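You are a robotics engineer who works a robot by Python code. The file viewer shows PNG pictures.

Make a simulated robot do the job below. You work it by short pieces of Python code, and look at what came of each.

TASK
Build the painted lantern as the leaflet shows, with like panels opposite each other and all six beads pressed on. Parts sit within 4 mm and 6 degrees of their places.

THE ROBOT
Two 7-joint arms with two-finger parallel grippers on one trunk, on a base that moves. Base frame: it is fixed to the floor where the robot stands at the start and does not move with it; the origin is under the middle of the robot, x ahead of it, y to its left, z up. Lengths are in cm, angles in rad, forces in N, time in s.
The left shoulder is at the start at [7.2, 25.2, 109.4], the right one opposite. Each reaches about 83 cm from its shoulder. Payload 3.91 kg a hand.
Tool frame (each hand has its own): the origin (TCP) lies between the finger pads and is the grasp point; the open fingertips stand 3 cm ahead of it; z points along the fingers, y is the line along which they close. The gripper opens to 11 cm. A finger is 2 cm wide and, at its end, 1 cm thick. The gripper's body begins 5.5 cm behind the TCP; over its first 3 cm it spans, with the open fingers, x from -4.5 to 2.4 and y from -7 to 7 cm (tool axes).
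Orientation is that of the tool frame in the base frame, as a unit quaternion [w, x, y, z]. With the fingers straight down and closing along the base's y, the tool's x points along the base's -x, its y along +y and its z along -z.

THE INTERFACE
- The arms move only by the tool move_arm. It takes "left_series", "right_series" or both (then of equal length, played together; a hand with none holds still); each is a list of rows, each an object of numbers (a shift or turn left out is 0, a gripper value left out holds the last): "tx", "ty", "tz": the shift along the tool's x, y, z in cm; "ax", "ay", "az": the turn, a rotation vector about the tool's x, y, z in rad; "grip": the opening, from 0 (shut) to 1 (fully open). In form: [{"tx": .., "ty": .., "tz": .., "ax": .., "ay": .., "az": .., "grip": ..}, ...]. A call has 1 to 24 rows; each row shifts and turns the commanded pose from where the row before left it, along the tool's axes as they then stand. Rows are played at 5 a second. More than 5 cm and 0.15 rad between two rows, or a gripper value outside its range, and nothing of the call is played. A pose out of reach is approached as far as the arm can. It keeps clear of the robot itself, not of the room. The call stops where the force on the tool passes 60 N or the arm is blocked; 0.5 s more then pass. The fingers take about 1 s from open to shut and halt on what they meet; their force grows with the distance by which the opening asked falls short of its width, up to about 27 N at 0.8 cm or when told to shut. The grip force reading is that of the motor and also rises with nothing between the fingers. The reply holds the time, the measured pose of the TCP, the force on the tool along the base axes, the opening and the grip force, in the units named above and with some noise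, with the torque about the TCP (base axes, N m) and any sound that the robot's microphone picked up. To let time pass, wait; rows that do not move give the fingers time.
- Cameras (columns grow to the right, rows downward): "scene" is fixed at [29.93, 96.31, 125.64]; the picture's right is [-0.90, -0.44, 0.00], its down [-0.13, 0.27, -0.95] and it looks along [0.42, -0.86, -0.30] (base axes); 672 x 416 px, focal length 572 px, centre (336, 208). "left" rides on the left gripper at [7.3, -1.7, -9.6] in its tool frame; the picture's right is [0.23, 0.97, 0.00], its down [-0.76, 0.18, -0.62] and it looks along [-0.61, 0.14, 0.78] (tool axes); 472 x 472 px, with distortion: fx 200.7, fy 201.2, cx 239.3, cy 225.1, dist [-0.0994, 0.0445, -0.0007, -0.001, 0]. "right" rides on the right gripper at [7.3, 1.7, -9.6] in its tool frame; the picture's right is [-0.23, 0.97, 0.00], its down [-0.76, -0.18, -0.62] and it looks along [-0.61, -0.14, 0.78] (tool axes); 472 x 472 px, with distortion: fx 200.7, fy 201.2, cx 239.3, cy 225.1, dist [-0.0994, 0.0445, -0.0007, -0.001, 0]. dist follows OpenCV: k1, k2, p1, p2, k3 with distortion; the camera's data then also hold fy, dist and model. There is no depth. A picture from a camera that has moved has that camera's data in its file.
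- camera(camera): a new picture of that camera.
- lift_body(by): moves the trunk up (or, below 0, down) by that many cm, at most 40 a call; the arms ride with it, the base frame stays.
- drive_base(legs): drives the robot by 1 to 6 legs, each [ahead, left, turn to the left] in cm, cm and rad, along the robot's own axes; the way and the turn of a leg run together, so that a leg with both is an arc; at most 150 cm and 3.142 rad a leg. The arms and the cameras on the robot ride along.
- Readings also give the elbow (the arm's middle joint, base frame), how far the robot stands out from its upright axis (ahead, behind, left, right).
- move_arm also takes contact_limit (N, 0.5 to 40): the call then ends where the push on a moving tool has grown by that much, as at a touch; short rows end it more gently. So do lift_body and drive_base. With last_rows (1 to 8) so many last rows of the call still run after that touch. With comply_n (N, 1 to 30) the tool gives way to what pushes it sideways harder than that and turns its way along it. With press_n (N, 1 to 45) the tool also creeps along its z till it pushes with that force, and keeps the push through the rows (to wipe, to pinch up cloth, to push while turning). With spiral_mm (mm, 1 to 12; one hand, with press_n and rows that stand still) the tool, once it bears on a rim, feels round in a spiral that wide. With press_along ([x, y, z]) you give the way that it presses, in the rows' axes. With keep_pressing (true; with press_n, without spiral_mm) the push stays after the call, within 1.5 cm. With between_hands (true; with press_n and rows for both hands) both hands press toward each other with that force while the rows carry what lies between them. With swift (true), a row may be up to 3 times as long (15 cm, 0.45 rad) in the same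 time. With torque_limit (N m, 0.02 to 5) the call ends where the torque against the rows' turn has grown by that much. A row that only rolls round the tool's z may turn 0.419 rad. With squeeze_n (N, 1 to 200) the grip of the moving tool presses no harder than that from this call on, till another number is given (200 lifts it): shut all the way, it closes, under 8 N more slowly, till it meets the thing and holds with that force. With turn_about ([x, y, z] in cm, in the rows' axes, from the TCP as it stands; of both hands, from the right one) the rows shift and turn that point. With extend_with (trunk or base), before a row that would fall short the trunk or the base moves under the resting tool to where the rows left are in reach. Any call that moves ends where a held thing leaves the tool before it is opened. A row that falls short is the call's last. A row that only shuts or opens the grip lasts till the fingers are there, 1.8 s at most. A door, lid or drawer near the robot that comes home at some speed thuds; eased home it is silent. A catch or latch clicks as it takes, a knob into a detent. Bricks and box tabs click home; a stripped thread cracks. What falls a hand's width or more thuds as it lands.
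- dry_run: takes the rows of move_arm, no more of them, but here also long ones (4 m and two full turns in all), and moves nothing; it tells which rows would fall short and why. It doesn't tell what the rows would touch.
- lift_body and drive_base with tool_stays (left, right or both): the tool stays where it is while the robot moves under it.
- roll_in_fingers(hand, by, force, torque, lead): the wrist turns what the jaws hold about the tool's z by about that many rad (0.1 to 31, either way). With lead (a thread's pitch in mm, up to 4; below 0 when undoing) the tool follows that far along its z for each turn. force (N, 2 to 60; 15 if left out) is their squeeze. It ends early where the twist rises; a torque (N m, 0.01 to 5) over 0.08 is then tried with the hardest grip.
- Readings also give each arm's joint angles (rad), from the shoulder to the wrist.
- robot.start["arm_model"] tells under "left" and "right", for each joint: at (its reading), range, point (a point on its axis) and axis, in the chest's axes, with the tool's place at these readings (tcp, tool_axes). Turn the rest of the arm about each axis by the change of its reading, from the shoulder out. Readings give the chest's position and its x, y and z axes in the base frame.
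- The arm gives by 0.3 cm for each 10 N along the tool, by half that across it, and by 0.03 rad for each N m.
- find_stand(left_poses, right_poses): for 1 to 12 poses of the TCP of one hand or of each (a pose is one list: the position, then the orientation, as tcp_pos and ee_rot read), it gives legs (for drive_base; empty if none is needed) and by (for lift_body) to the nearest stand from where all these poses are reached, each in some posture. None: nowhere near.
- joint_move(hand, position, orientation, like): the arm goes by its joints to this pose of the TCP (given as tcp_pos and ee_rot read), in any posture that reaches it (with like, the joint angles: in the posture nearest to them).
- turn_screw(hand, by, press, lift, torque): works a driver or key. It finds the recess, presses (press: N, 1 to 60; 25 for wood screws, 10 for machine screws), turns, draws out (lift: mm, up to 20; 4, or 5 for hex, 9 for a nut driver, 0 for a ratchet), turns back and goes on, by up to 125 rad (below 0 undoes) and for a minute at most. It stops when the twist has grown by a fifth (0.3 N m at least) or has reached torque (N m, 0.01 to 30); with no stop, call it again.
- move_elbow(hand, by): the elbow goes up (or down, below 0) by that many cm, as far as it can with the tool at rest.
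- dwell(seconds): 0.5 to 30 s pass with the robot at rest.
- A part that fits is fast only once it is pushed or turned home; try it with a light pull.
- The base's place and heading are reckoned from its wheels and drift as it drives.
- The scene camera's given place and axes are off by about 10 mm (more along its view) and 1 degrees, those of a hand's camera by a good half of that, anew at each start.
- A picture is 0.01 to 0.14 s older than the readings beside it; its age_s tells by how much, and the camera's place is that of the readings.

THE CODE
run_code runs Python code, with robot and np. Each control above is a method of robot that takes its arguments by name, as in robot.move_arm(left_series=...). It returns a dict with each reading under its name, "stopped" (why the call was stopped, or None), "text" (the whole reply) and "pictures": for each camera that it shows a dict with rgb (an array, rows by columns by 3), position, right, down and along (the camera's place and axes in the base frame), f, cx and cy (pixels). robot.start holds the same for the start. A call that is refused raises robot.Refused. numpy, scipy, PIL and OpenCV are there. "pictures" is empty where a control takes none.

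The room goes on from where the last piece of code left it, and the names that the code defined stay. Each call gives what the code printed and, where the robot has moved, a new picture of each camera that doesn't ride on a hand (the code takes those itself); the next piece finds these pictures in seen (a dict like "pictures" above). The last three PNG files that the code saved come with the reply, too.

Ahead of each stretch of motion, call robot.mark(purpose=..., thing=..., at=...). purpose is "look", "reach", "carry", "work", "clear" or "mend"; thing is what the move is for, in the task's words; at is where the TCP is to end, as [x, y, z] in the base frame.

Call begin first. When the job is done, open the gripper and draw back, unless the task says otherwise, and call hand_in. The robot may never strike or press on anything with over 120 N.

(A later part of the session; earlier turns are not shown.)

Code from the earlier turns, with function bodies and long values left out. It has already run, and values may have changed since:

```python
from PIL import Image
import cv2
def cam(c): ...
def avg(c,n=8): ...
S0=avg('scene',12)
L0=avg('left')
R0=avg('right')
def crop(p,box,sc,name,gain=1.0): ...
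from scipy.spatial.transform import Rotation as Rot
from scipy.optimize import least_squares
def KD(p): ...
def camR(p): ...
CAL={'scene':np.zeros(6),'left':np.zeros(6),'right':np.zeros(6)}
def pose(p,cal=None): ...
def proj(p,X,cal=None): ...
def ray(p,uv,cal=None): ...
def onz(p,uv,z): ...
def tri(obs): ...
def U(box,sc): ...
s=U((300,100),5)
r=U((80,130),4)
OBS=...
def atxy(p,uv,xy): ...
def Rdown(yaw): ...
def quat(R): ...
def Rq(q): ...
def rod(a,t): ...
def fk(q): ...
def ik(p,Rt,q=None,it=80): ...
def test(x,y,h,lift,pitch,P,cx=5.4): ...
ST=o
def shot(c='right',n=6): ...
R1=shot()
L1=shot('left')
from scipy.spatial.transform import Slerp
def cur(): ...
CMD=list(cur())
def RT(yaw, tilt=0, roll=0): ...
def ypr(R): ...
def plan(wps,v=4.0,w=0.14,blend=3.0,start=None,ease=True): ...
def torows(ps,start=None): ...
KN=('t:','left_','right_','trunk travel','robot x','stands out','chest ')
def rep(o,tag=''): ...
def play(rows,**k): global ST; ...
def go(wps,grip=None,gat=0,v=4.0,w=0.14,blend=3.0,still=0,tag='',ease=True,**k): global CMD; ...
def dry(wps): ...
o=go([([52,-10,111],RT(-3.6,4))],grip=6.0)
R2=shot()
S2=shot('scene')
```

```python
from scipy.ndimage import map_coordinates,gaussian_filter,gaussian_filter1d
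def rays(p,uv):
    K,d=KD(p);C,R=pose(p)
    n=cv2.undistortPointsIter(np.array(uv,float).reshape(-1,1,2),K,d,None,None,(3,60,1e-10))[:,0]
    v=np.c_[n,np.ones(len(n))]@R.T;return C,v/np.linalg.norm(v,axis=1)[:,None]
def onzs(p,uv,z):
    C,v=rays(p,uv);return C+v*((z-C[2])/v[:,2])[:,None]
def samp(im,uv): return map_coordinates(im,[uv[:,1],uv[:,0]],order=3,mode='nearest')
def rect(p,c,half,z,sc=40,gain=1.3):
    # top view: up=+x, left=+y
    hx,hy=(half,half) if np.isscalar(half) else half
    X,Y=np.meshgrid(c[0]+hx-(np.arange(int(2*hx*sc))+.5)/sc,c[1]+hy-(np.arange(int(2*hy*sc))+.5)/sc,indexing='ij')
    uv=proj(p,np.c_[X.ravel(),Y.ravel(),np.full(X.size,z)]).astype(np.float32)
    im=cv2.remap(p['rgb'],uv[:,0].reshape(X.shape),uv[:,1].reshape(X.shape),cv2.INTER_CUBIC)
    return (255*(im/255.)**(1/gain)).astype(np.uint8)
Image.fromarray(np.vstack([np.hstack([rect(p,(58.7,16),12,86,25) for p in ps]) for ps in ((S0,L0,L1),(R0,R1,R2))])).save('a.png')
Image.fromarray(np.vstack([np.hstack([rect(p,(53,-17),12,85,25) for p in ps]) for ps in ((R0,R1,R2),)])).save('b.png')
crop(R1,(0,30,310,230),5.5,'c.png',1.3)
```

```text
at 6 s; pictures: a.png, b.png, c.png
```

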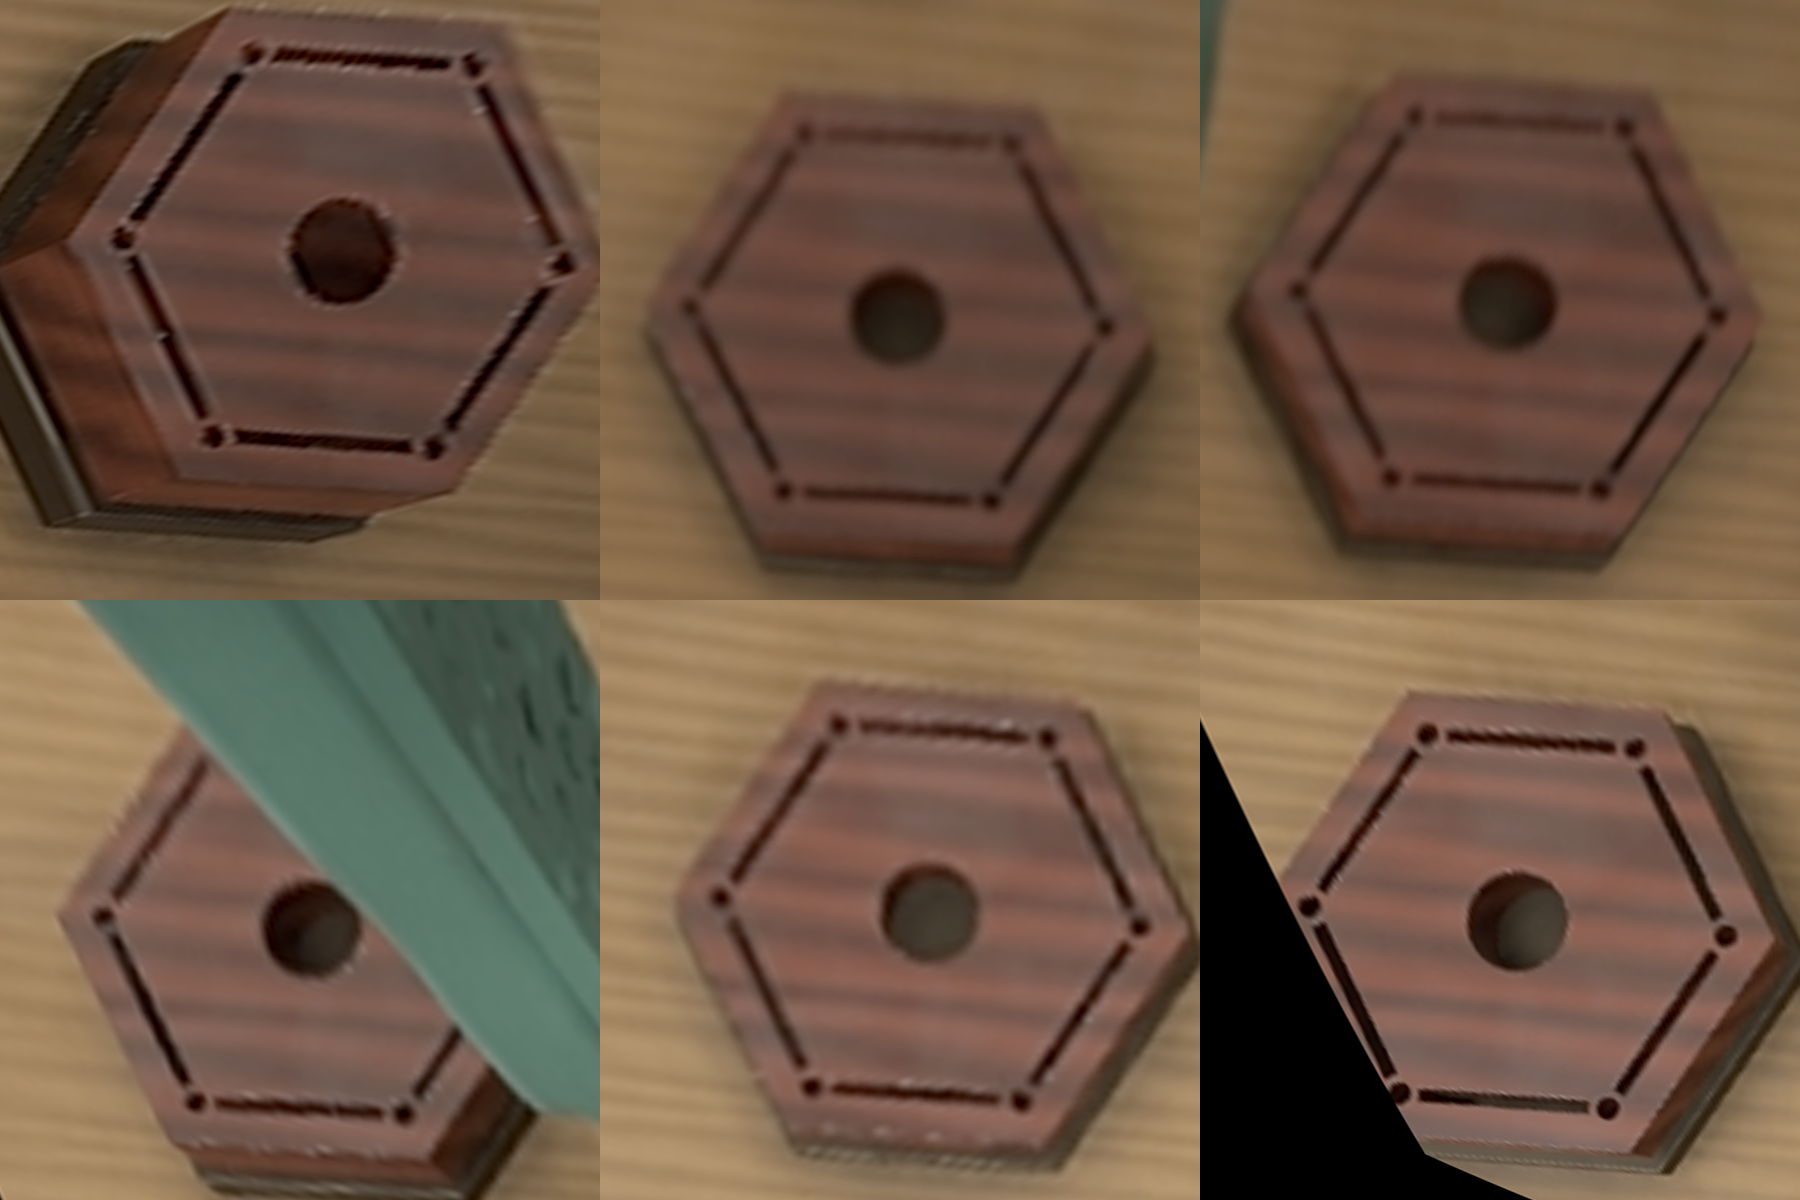

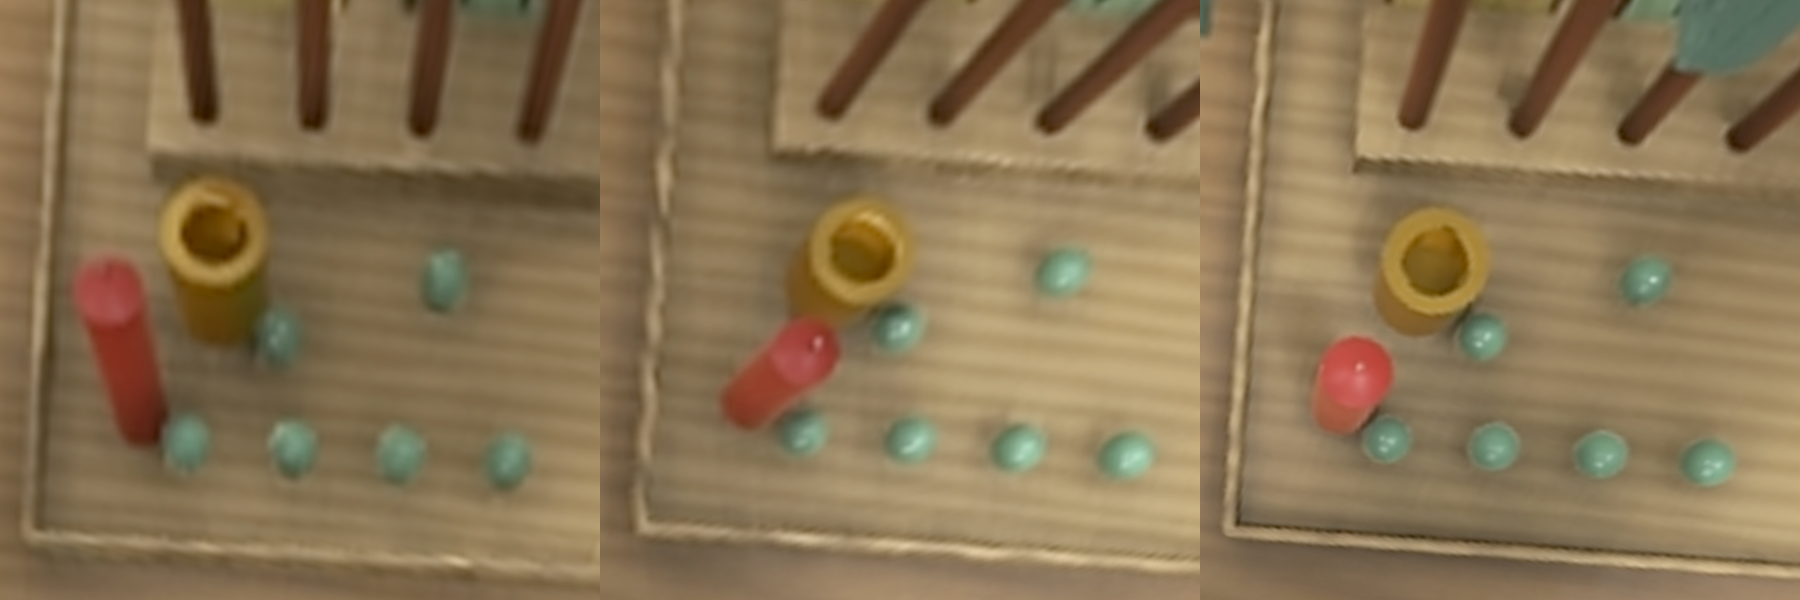

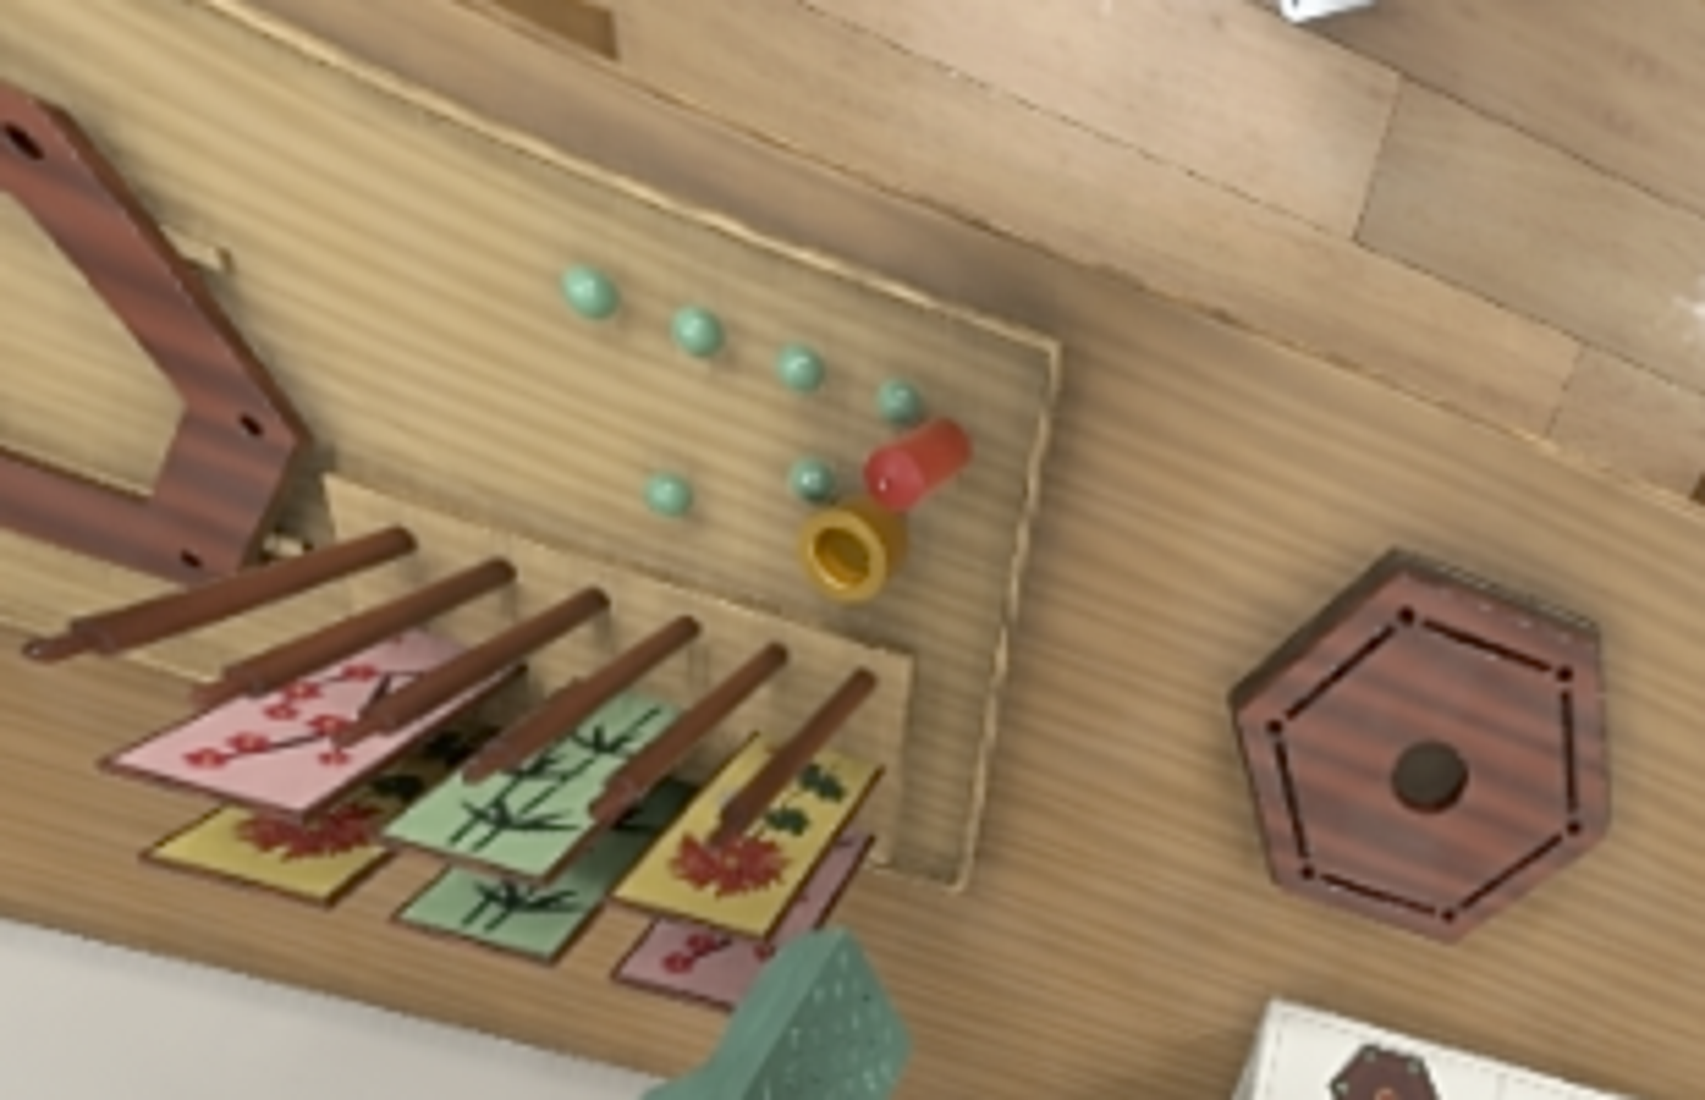

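```python
HN=['ha','hb','hc','hd','he','hf'];HANG=dict(zip(HN,[-30,-90,-150,150,90,30]))
def holefit(p,X,rad=0.45,ang=None,win=None,ch=0,fitr=True):
    X=np.array(X,float);win=win or rad+0.6
    t=np.linspace(0,6.28,24);b=proj(p,X+np.c_[np.cos(t),np.sin(t),0*t]*win)
    x0,y0=np.floor(b.min(0)).astype(int)-3;x1,y1=np.ceil(b.max(0)).astype(int)+4
    h,w=p['rgb'].shape[:2]
    if x0<0 or y0<0 or x1>w or y1>h: return None
    ss=3;u,v=np.meshgrid(x0+(np.arange((x1-x0)*ss)-1)/ss,y0+(np.arange((y1-y0)*ss)-1)/ss)
    W=onzs(p,np.c_[u.ravel(),v.ravel()],X[2])[:,:2].reshape(u.shape+(2,))
    I=p['rgb'][y0:y1,x0:x1,ch].astype(float);m=np.linalg.norm(W[1::3,1::3]-X[:2],axis=2)<win
    def res(q):
        D=W-q[:2];sd=np.linalg.norm(D,axis=2)-q[2]
        if ang is not None:
            for da in (120,-120):
                e=np.array([np.cos(np.radians(ang+da)),np.sin(np.radians(ang+da))])
                sd=np.minimum(sd,np.maximum(0.82-D@e,np.abs(D@np.array([-e[1],e[0]]))-0.26))
        cov=gaussian_filter(1/(1+np.exp(np.clip(sd/0.025,-30,30))),abs(q[3])*ss)[1::3,1::3][m]
        d=D[1::3,1::3][m]
        A=np.c_[cov,1-cov,(1-cov)*d[:,0],(1-cov)*d[:,1]]
        if rad>1: A=np.c_[A,cov*d[:,0],cov*d[:,1]]
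        return np.r_[A@np.linalg.lstsq(A,I[m],rcond=None)[0]-I[m],(q[2]-rad)*(50 if fitr else 5000)]
    o=least_squares(res,[X[0],X[1],rad,0.6],diff_step=None,x_scale=[.1,.1,.1,.3])
    return proj(p,[o.x[0],o.x[1],X[2]])[0],o.x,np.std(o.fun)
def beadfit(p,uv,X=(50,-18,85)):
    C,R=pose(p);rp=p['f']*1.35/((np.array(X)-C)@R[:,2])*1.15
    im=p['rgb'].astype(float);g=(im[...,1]-im[...,0])/(im[...,1]+im[...,0]+20)
    yy,xx=np.mgrid[:g.shape[0],:g.shape[1]]
    for k in range(3):
        w=np.clip((g-0.0)/0.06,0,1)*(np.hypot(xx-uv[0],yy-uv[1])<rp)
        uv=np.array([(w*xx).sum(),(w*yy).sum()])/w.sum()
    return uv
VW={'S0':S0,'L0':L0,'R0':R0,'L1':L1,'R1':R1,'R2':R2}
OB={}  # (view,pt)->(uv,sigma)
def rp(c,half,z,sc): return lambda x,y:np.array([c[0]+half-y/sc,c[1]+half-x/sc,z])
f=rp((58.7,16),12,86,25)
pk={'S0':dict(hf=(253,53),ha=(472,65),hb=(562,263),hc=(432,447),hd=(213,436),he=(122,239),ctr=(343,251)),
'L0':dict(hf=(206,133),ha=(411,143),hb=(506,326),hc=(391,499),hd=(184,490),he=(91,306),ctr=(298,317)),
'L1':dict(hf=(215,116),ha=(424,126),hb=(519,315),hc=(400,490),hd=(191,478),he=(97,290),ctr=(308,303)),
'R0':dict(hc=(404,513),hd=(196,501),he=(103,316)),
'R1':dict(hf=(239,124),ha=(447,138),hb=(540,327),hc=(421,501),hd=(212,486),he=(121,298),ctr=(329,313)),
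'R2':dict(hf=(227,134),ha=(435,148),hb=(526,336),hc=(407,508),he=(109,306),ctr=(317,321))}
for v,d in pk.items():
    for k,q in d.items():
        o=holefit(VW[v],f(*q),*( (1.95,None,2.5) if k=='ctr' else (0.45,HANG[k]-3.6)))
        if o is not None: OB[v,k]=(o[0],0.15); print(v,k,o[1],round(o[2],1))
f=rp((53,-17),12,85,25)
pk={'R0':[(187,441),(293,447),(401,454),(508,461),(279,335),(444,279)],'R1':[(204,433),(311,440),(419,448),(527,455),(298,329),(464,271)],'R2':[(188,440),(294,447),(401,455),(508,462),(283,337),(447,280)]}
for v,d in pk.items():
    for i,q in enumerate(d): OB[v,'b%d'%(i+1)]=(beadfit(VW[v],proj(VW[v],f(*q))[0]),0.2)
for k in ('b2','b3','b4','b6'): OB['L0',k]=(beadfit(L0,OBS[k][1][1]),0.5)
for k in ('b2','b3','b4'): OB['S0',k]=(OBS[k][0][1],0.5)
r1=U((0,30),5.5);r2=U((0,0),3.5)
for k,q in dict(tc=(1056,346),rc=(910,659),rc2=(326,476),g1=(22,141),g2=(251,425),g3=(190,558),wick=(883,486),cup=(843,557),t6=(26,652),pk1=(103,765),pk2=(306,816),yb1=(141,856),yb2=(331,903),yf1=(610,897),pb1=(613,977)).items(): OB['R1',k]=(r1(*q),0.5)
for k,q in dict(tc=(865,161),rc=(847,554),rc2=(398,655),g1=(184,546),g2=(347,650),g3=(366,758),g4=(262,779),g5=(112,706),g6=(45,580),wick=(792,384),cup=(761,490),t6=(288,920),pk1=(369,952),yf1=(724,898),yf2=(873,877),pb1=(753,948),pb2=(891,934)).items(): OB['R2',k]=(r2(*q),0.5)
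for k,q in dict(tc=(906,130),rc=(841,363),rc2=(461,413),g2=(422,405),g3=(403,484),g4=(301,496),cup=(799,329)).items(): OB['R0',k]=(r(*q),0.5)
for k,q in dict(tc=(1003,790),rc=(646,657),rc2=(844,491),g2=(885,477),g1=(1056,478),wick=(903,524),cup=(786,602),t6=(823,120),yf2=(506,250),yf1=(572,223),pb2=(410,237),pb1=(478,210),yb1=(632,146),yb2=(580,166),pk1=(716,156),pk2=(666,176)).items(): OB['S0',k]=(s(*q),0.7)
PRE={'L0','R0'};PTS={};VC={}
def posev(p,cal=None):
    c=CAL[p['name']] if cal is None else cal
    R=camR(p);C=p['position']+R@c[:3];R=R@Rot.from_rotvec(c[3:6]).as_matrix()
    if 'corr' in p: C=C+p['corr'][:3];R=Rot.from_rotvec(p['corr'][3:]).as_matrix()@R
    return C,R
pose=posev
HEX=np.array([58.7,16,86,8.4,-3.6]);DRV=np.zeros(3)
def hexp(k,h=None):
    h=HEX if h is None else h
    if k=='ctr': return h[:3].copy()
    a=np.radians(HANG[k]+h[4]);return h[:3]+h[3]*np.array([np.cos(a),np.sin(a),0])
EXTRA=[]
def BA(verbose=True):
    global HEX,DRV
    names=sorted({k for v,k in OB if k not in HN+['ctr'] and sum(1 for a,b in OB if b==k)>1})
    for k in names:
        if k not in PTS: PTS[k]=tri([(VW[v],OB[v,b][0]) for v,b in OB if b==k])[0]
    vs=[v for v in VW if VW[v]['name']!='scene']
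    byv={v:[k for a,k in OB if a==v and (k in names or k in HN+['ctr'])] for v in VW}
    def unpack(x):
        CAL['scene']=x[:6];CAL['left']=x[6:12];CAL['right']=x[12:18];d=x[18:21];h=x[21:26]
        vc=x[26:26+6*len(vs)].reshape(-1,6);P=dict(zip(names,x[26+6*len(vs):].reshape(-1,3)))
        for v,c in zip(vs,vc):
            c=c.copy()
            if v in PRE: q=VW[v]['position'];c+=np.array([d[0]-d[2]*q[1],d[1]+d[2]*q[0],0,0,0,d[2]])
            VW[v]['corr']=c
        for k in HN+['ctr']: P[k]=hexp(k,h)
        return d,h,vc,P
    def res(x):
        d,h,vc,P=unpack(x);out=[]
        for v,ks in byv.items():
            if ks: out.append(((proj(VW[v],[P[k] for k in ks])-np.array([OB[v,k][0] for k in ks]))/np.array([OB[v,k][1] for k in ks])[:,None]).ravel())
        out+=[x[:6]/[1,1,2,.015,.015,.015],x[6:18]/([.4,.4,.5,.008,.008,.008]*2),d/[.6,.6,.015],(vc/[.03,.03,.03,.001,.001,.001]).ravel()]
        out+=[e(P) for e in EXTRA]
        return np.concatenate(out)
    x0=np.r_[CAL['scene'],CAL['left'],CAL['right'],DRV,HEX,np.zeros(6*len(vs)),np.concatenate([PTS[k] for k in names])]
    o=least_squares(res,x0,loss='soft_l1',f_scale=2,x_scale='jac',max_nfev=30)
    DRV,HEX,vc,P=unpack(o.x);PTS.update(P);sd=np.sqrt(np.diag(np.linalg.inv(o.jac.T@o.jac)))
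    print('rms',o.fun.std().round(2),'HEX',HEX,sd[21:26],'DRV',DRV);print('right',CAL['right'][:3],CAL['right'][3:]*57.3,sd[12:15],sd[15:18]*57.3);print('scene',CAL['scene'],'left',CAL['left'])
    if verbose:
        for k in names: print(k,PTS[k].round(2),end='; ')
        print()
    for v,ks in byv.items():
        for k in ks:
            e=proj(VW[v],P[k])[0]-OB[v,k][0]
            if np.abs(e).max()>2.5*OB[v,k][1]: print('out',v,k,e)
    return dict(zip(vs,vc))
BA()
```

```text
S0 hf [68.488 17.919  0.419  0.25 ] 8.1
S0 ha [68.065  9.114  0.46   0.196] 7.7
S0 hb [60.055  5.494  0.449  0.189] 10.5
S0 hc [52.778 10.637  0.474  0.21 ] 5.8
S0 hd [53.251 19.453  0.446  0.11 ] 6.2
S0 he [61.144 23.101  0.439  0.179] 7.8
S0 ctr [60.654 14.257  2.127  0.039] 6.5
L0 hf [65.325 19.759  0.403  0.961] 2.1
L0 ha [64.965 11.566  0.429  0.985] 2.3
L0 hb [57.593  7.8    0.421  0.978] 2.8
L0 hc [50.674 12.339  0.397  1.123] 2.3
L0 hd [51.07  20.624  0.405  0.85 ] 2.5
L0 he [58.389 24.38   0.367  1.069] 2.3
L0 ctr [57.95  16.092  1.954  0.916] 3.2
L1 hf [66.001 19.376  0.391  0.916] 2.5
L1 ha [65.576 11.028  0.449  0.893] 2.6
L1 hb [58.066  7.311  0.423  0.956] 3.0
L1 hc [51.138 11.963  0.428  1.059] 2.3
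L1 hd [51.587 20.337  0.417  0.847] 2.8
L1 he [59.049 24.059  0.405  1.   ] 2.4
L1 ctr [58.534 15.707  1.982  0.906] 4.1
R0 hc [50.127 11.841  0.438  0.521] 4.1
R0 hd [50.589 20.157  0.393  0.441] 5.6
R0 he [58.029 23.874  0.413  0.463] 6.8
R1 hf [65.669 18.437  0.4    0.583] 4.4
R1 ha [65.131 10.104  0.431  0.386] 4.4
R1 hb [57.637  6.416  0.4    0.64 ] 5.3
R1 hc [50.656 11.161  0.442  0.503] 4.5
R1 hd [51.204 19.496  0.397  0.47 ] 5.9
R1 he [58.733 23.158  0.426  0.553] 5.0
R1 ctr [58.157 14.795  2.016  0.467] 5.8
R2 hf [65.322 18.903  0.422  0.384] 6.2
R2 ha [64.746 10.602  0.41   0.389] 6.1
R2 hb [57.254  6.962  0.44   0.461] 6.8
R2 hc [50.346 11.676  0.452  0.399] 6.8
R2 ctr [57.824 15.285  2.01   0.466] 6.9
rms 0.48 HEX [58.933 15.974 85.489  8.434 -3.84 ] [0.206 0.215 0.366 0.023 0.241] DRV [-0.033  0.202 -0.011]
right [0.535 0.35  0.735] [-0.227  0.327 -0.022] [0.178 0.233 0.291] [0.131 0.164 0.191]
scene [ 0.112  0.194  1.283 -0.016  0.009 -0.011] left [ 0.056  0.134 -0.002 -0.007  0.003  0.005]
b1 [ 48.51 -12.23  84.08]; b2 [ 48.25 -16.55  84.07]; b3 [ 47.96 -20.92  84.  ]; b4 [ 47.65 -25.23  84.05]; b5 [ 52.74 -16.02  84.12]; b6 [ 55.11 -22.73  83.96]; cup [ 54.88 -13.57  86.98]; g1 [ 49.01 -43.51  85.09]; g2 [ 56.63 -39.95  84.94]; g3 [ 63.57 -44.59  85.02]; g4 [ 63.13 -53.27  84.74]; pb1 [ 70.69 -18.97 100.36]; pb2 [ 71.28 -12.4  100.5 ]; pk1 [ 65.35 -36.85 100.5 ]; pk2 [ 65.71 -30.1  100.57]; rc [ 59.9  -10.88  84.75]; rc2 [ 58.01 -37.61  84.69]; t6 [ 59.9  -34.79 102.96]; tc [44.77 -5.75 83.83]; wick [ 50.06 -10.3   92.06]; yb1 [ 69.5  -37.18 100.48]; yb2 [ 69.83 -30.28 100.6 ]; yf1 [ 66.5  -18.66 100.48]; yf2 [ 67.09 -12.2  100.49];
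at 6 s; pictures: none, as the robot has not moved
```

```python
CT=np.array([7.3,1.7,-9.6]);RC=camR(dict(right=[-0.2276,0.9737,0],down=[-0.7618,-0.1778,-0.6229],along=[-0.6065,-0.1421,0.7823]))
print(cur()[1].T@(R2['position']-cur()[0]),cur()[1].T@camR(R2))
print(Rq(robot.start['right_ee_rot']).T@(R0['position']-robot.start['right_tcp_pos']))
def toolview(p):
    q=dict(p);q.pop('corr',None);q['position']=CT;q['right'],q['down'],q['along']=RC.T;return q
def ov(p,box,sc,pts=(),lines=(),gain=1.3,col=(0,255,255)):
    im=(255*(p['rgb']/255.)**(1/gain)).astype(np.uint8)
    im=np.array(Image.fromarray(im).crop(box).resize((int((box[2]-box[0])*sc),int((box[3]-box[1])*sc)),Image.BICUBIC))
    T=lambda X:(proj(p,X)+.5-box[:2])*sc-.5
    for X in pts:
        q=T(X)[0];cv2.circle(im,(int(q[0]*16),int(q[1]*16)),32,col,-1,cv2.LINE_AA,4)
    for Ln in lines:
        Ln=np.array(Ln,float)
        if len(Ln)<15: Ln=np.concatenate([np.linspace(Ln[i],Ln[i+1],10) for i in range(len(Ln)-1)])
        cv2.polylines(im,[(T(Ln)*16).astype(np.int32)],False,col,1,cv2.LINE_AA,4)
    return im
def sv(ims,name='a.png'):
    if isinstance(ims,list):
        h=max(i.shape[0] for i in ims);ims=np.hstack([np.pad(i,((0,h-i.shape[0]),(0,0),(0,0))) for i in ims])
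    Image.fromarray(ims).save(name)
def fing(w): return [[(1,s_*w/2,-4),(1,s_*w/2,3),(-1,s_*w/2,3),(-1,s_*w/2,-4)] for s_ in(1,-1)]
sv([ov(toolview(R1),(70,150,180,300),8,lines=fing(11.01)),ov(toolview(R1),(305,150,415,300),8,lines=fing(11.01))])
sv([ov(toolview(R2),(110,150,220,300),8,lines=fing(6.04)),ov(toolview(R2),(255,150,365,300),8,lines=fing(6.04))],'b.png')
p,R=cur();sv(ov(S2,(450,60,510,130),14,lines=[np.array(x)@R.T+p for x in fing(6.04)]),'c.png')
```

```text
[ 7.507  1.65  -9.647] [[-0.228 -0.76  -0.608]
 [ 0.974 -0.179 -0.142]
 [-0.001 -0.624  0.781]]
[ 7.39  1.63 -9.64]
at 6 s; pictures: a.png, b.png, c.png
```

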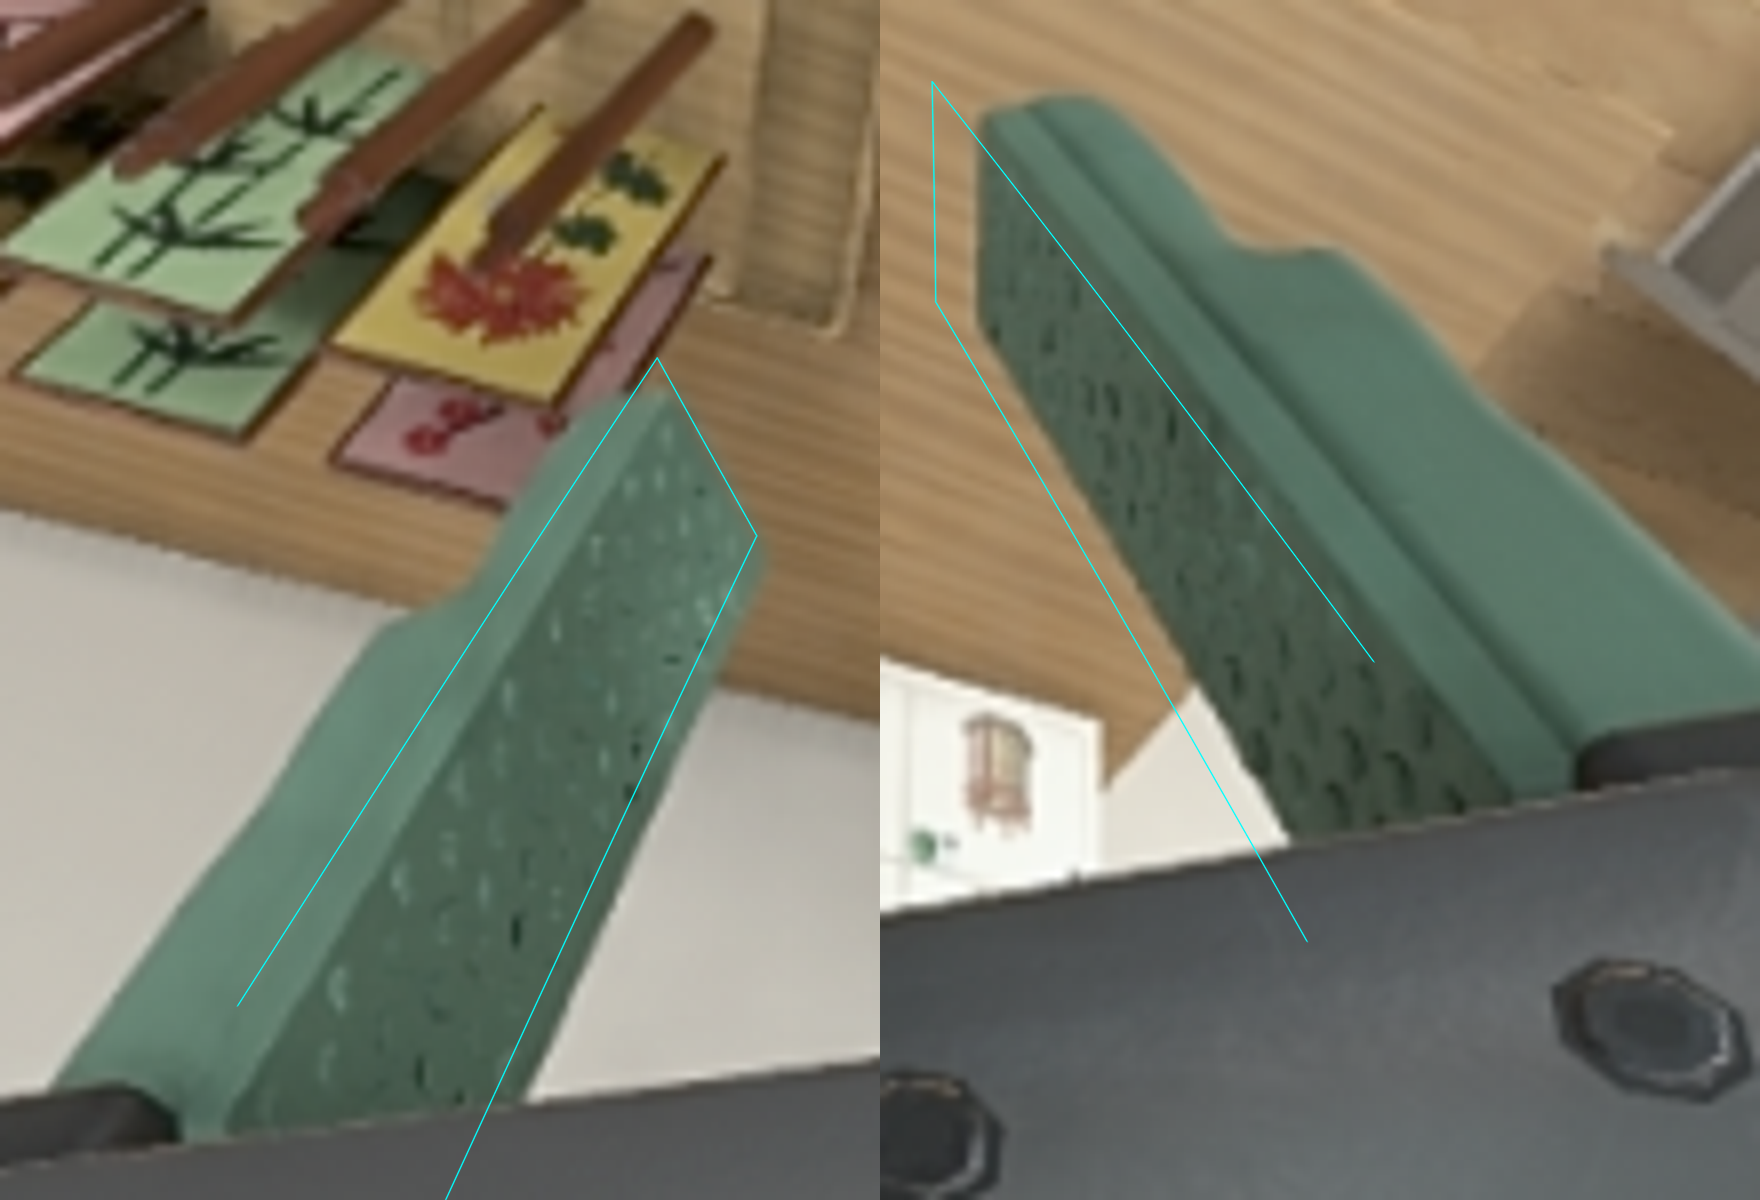

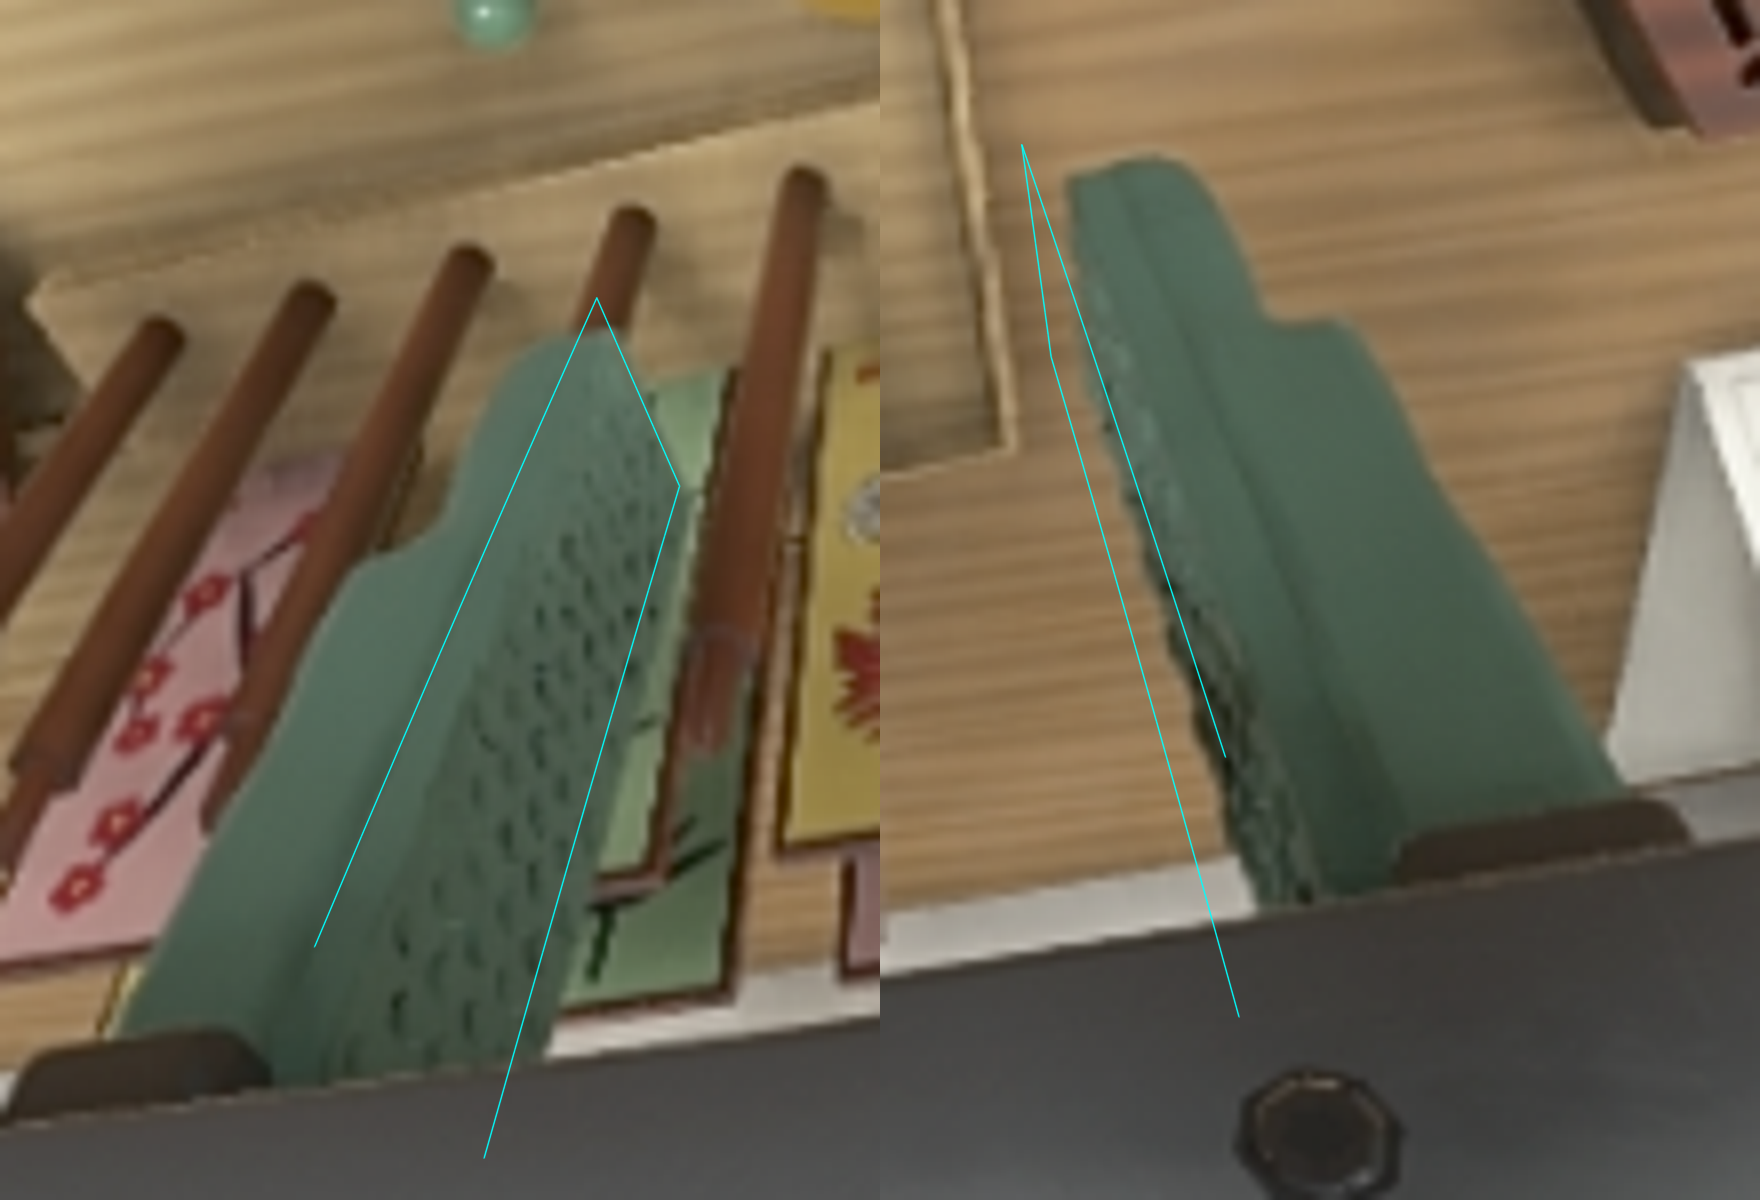

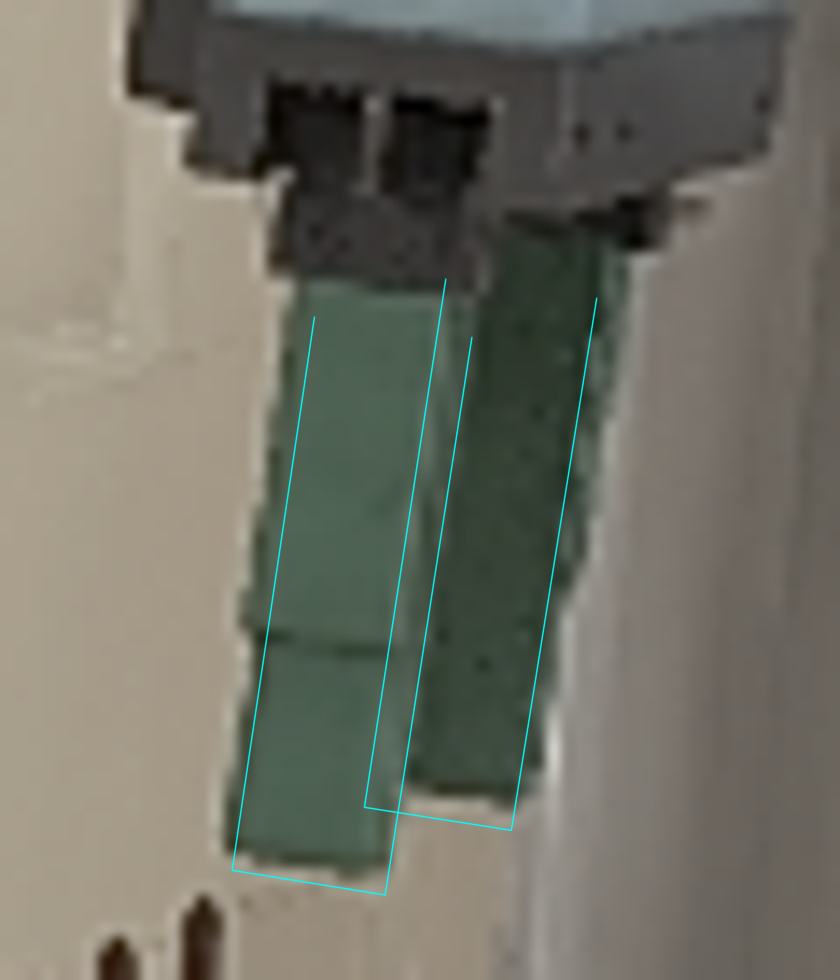

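```python
CT=np.array([7.33,1.71,-9.6])
def tcpof(p):
    R=camR(p)@RC.T;return p['position']-R@CT,R
print(tcpof(R2)[0],ypr(tcpof(R2)[1]),tcpof(R1)[0],tcpof(R0)[0])
XN=['FP'];PTS['FP']=np.array([1,0,3.])
def BA(verbose=True):
    global HEX,DRV
    cnt={}
    for v,k in OB: cnt[k]=cnt.get(k,0)+1
    names=sorted(k for k in cnt if k not in HN+['ctr'] and cnt[k]>1)
    for k in names:
        if k not in PTS: PTS[k]=tri([(VW[v],OB[v,b][0]) for v,b in OB if b==k])[0]
    names+=XN
    vs=[v for v in VW if VW[v]['name']!='scene']
    byv={v:[k for a,k in OB if a==v and (k in names or k in HN+['ctr'])] for v in VW}
    def unpack(x):
        CAL['scene']=x[:6];CAL['left']=x[6:12];CAL['right']=x[12:18];d=x[18:21];h=x[21:26]
        vc=x[26:26+6*len(vs)].reshape(-1,6);P=dict(zip(names,x[26+6*len(vs):].reshape(-1,3)))
        for v,c in zip(vs,vc):
            c=c.copy()
            if v in PRE: q=VW[v]['position'];c+=np.array([d[0]-d[2]*q[1],d[1]+d[2]*q[0],0,0,0,d[2]])
            VW[v]['corr']=c
        for k in HN+['ctr']: P[k]=hexp(k,h)
        return d,h,vc,P
    def res(x):
        d,h,vc,P=unpack(x);out=[]
        for v,ks in byv.items():
            if ks: out.append(((proj(VW[v],[P[k] for k in ks])-np.array([OB[v,k][0] for k in ks]))/np.array([OB[v,k][1] for k in ks])[:,None]).ravel())
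        out+=[x[:6]/[1,1,2,.015,.015,.015],x[6:18]/([.4,.4,.5,.008,.008,.008]*2),d/[.6,.6,.015],(vc/[.03,.03,.03,.001,.001,.001]).ravel()]
        out+=[e(P) for e in EXTRA]
        return np.concatenate(out)
    x0=np.r_[CAL['scene'],CAL['left'],CAL['right'],DRV,HEX,np.zeros(6*len(vs)),np.concatenate([PTS[k] for k in names])]
    o=least_squares(res,x0,loss='soft_l1',f_scale=2,x_scale='jac',max_nfev=20)
    DRV,HEX,vc,P=unpack(o.x);PTS.update(P);sd=np.sqrt(np.diag(np.linalg.inv(o.jac.T@o.jac)))
    print('rms',o.fun.std().round(2),'HEX',HEX,sd[21:26],'DRV',DRV);print('right',CAL['right'][:3],CAL['right'][3:]*57.3,sd[12:15],sd[15:18]*57.3);print('scene',CAL['scene'],'left',CAL['left'])
    if verbose:
        for k in names: print(k,PTS[k].round(2),end='; ')
        print();print([e(P).round(1) for e in EXTRA])
    for v,ks in byv.items():
        for k in ks:
            e=proj(VW[v],P[k])[0]-OB[v,k][0]
            if np.abs(e).max()>2.5*OB[v,k][1]: print('out',v,k,e)
    return dict(zip(vs,vc))
TV=toolview(R1)
FO=[(1,-1,11.01,U((70,150),8)(672,392),.5),(-1,-1,11.01,U((70,150),8)(768,568),.7),(1,1,11.01,U((305,150),8)(98,116),.5),(-1,1,11.01,U((305,150),8)(98,333),.7),(1,-1,6.0,U((110,150),8)(617,328),.5),(1,1,6.0,U((255,150),8)(184,177),.5)]
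def ex_f(P):
    hw,g,tz=P['FP']
    X=[(a*hw,b*(w/2+g),tz) for a,b,w,_,_ in FO]
    e=(proj(TV,X)-np.array([f[3] for f in FO]))/np.array([f[4] for f in FO])[:,None]
    p,R=tcpof(R2);u=U((450,60),14)
    e2=(proj(S2,[p+R@[hw,-3-g,tz],p+R@[0,3+g+.7,tz]])-np.array([u(518,800),u(298,863)]))/.7
    return np.r_[e.ravel(),e2.ravel(),(hw-1)/.05,g/.15,(tz-3)/.15]
EXTRA[:]=[ex_f]
def ex_lv(P): return np.r_[[P['b%d'%i][2]-P['b1'][2] for i in range(2,7)],P['rc'][2]-P['rc2'][2],[P[k][2]-P['g2'][2] for k in('g1','g3','g4')],[P[k][2]-P['yf1'][2] for k in('pb1','pb2','pk1','pk2','yb1','yb2','yf2')]]/.05
EXTRA.append(ex_lv)
vc=BA()
```

```text
[ 51.766 -10.07  111.001] [-3.367  3.79  -0.145] [ 44.318   5.189 130.466] [ 31.46  -18.661 118.52 ]
rms 0.49 HEX [58.807 15.725 85.233  8.421 -3.843] [0.106 0.069 0.176 0.019 0.151] DRV [ 0.06   0.175 -0.011]
right [0.274 0.108 0.935] [-0.169  0.357 -0.007] [0.032 0.093 0.133] [0.107 0.12  0.112]
scene [ 0.347  0.365  1.669 -0.016  0.009 -0.011] left [-0.126 -0.205  0.107 -0.006  0.003  0.005]
b1 [ 48.41 -12.45  83.78]; b2 [ 48.14 -16.77  83.79]; b3 [ 47.84 -21.1   83.77]; b4 [ 47.54 -25.43  83.78]; b5 [ 52.64 -16.24  83.79]; b6 [ 54.96 -22.9   83.77]; cup [ 54.76 -13.78  86.71]; g1 [ 48.92 -43.79  84.7 ]; g2 [ 56.5  -40.09  84.69]; g3 [ 63.46 -44.78  84.69]; g4 [ 62.87 -53.16  84.69]; pb1 [ 70.46 -19.11 100.18]; pb2 [ 71.15 -12.62 100.19]; pk1 [ 65.23 -37.03 100.19]; pk2 [ 65.63 -30.34 100.2 ]; rc [ 59.79 -11.1   84.46]; rc2 [ 57.87 -37.75  84.46]; t6 [ 59.78 -34.96 102.66]; tc [44.66 -5.97 83.57]; wick [ 49.95 -10.52  91.79]; yb1 [ 69.36 -37.32 100.19]; yb2 [ 69.76 -30.54 100.2 ]; yf1 [ 66.36 -18.86 100.19]; yf2 [ 66.97 -12.42 100.19]; FP [0.99 0.04 2.95]; 
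[array([-0.3, -0.1,  0.3, -0. ,  0.3, -0.7,  0.1, -0.2,  0.1,  0.9, -0.8, -0. , -0.3,  0.3, -0.2, -0.1, -0.3,  0.3, -0.3]), array([ 0.2, -0.3,  0.1,  0.2, -0.3,  0.1,  0.1,  0. , -0.1, -0.3,  0. ,  0. ,  0.1, -0. ,  0.1,  0. ])]
at 6 s; pictures: none, as the robot has not moved
```

```python
robot.mark(purpose='reach',thing='candle cup',at=[54.6,-13.8,88.2])
o=go([([54.4,-13.75,98],None),([54.6,-13.78,93],None)],grip=5.4)
def look(n=None):
    p=shot();t,R=tcpof(p);print('cam-tcp',t,ypr(R).round(2),'cmd',CMD[0],ypr(CMD[1]).round(2))
    if n: VW[n]=p
    return p
def circ(c,r,R=np.eye(3)):
    t=np.linspace(0,2*np.pi,50);return np.array(c)+r*np.c_[np.cos(t),np.sin(t),0*t]@R.T
R3=look('R3')
sv(ov(R3,(0,0,472,310),3.6,pts=[PTS[k] for k in PTS if k[0] in 'bw' or k in('tc','rc','rc2','g1','g2')],lines=[circ(PTS['cup'],1.9)]))
S3=shot('scene');crop(S3,(380,60,620,280),5,'b.png',1.2)
```

```text
p [ 54.43 -13.9   92.85] ypr [-3.3  4.1 -0.3] F [-0.5, -0.3, 0.7] T [0.03, 0.0, 0.02] w 5.4 g 0.1 | right joints allow a turn about the tool's z of: [4.712, -1.222]
cam-tcp [ 54.408 -13.875  92.961] [-3.42  4.18 -0.3 ] cmd [ 54.6  -13.78  93.  ] [-3.6  4.  -0. ]
at 8 s; pictures: scene, a.png, b.png
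```

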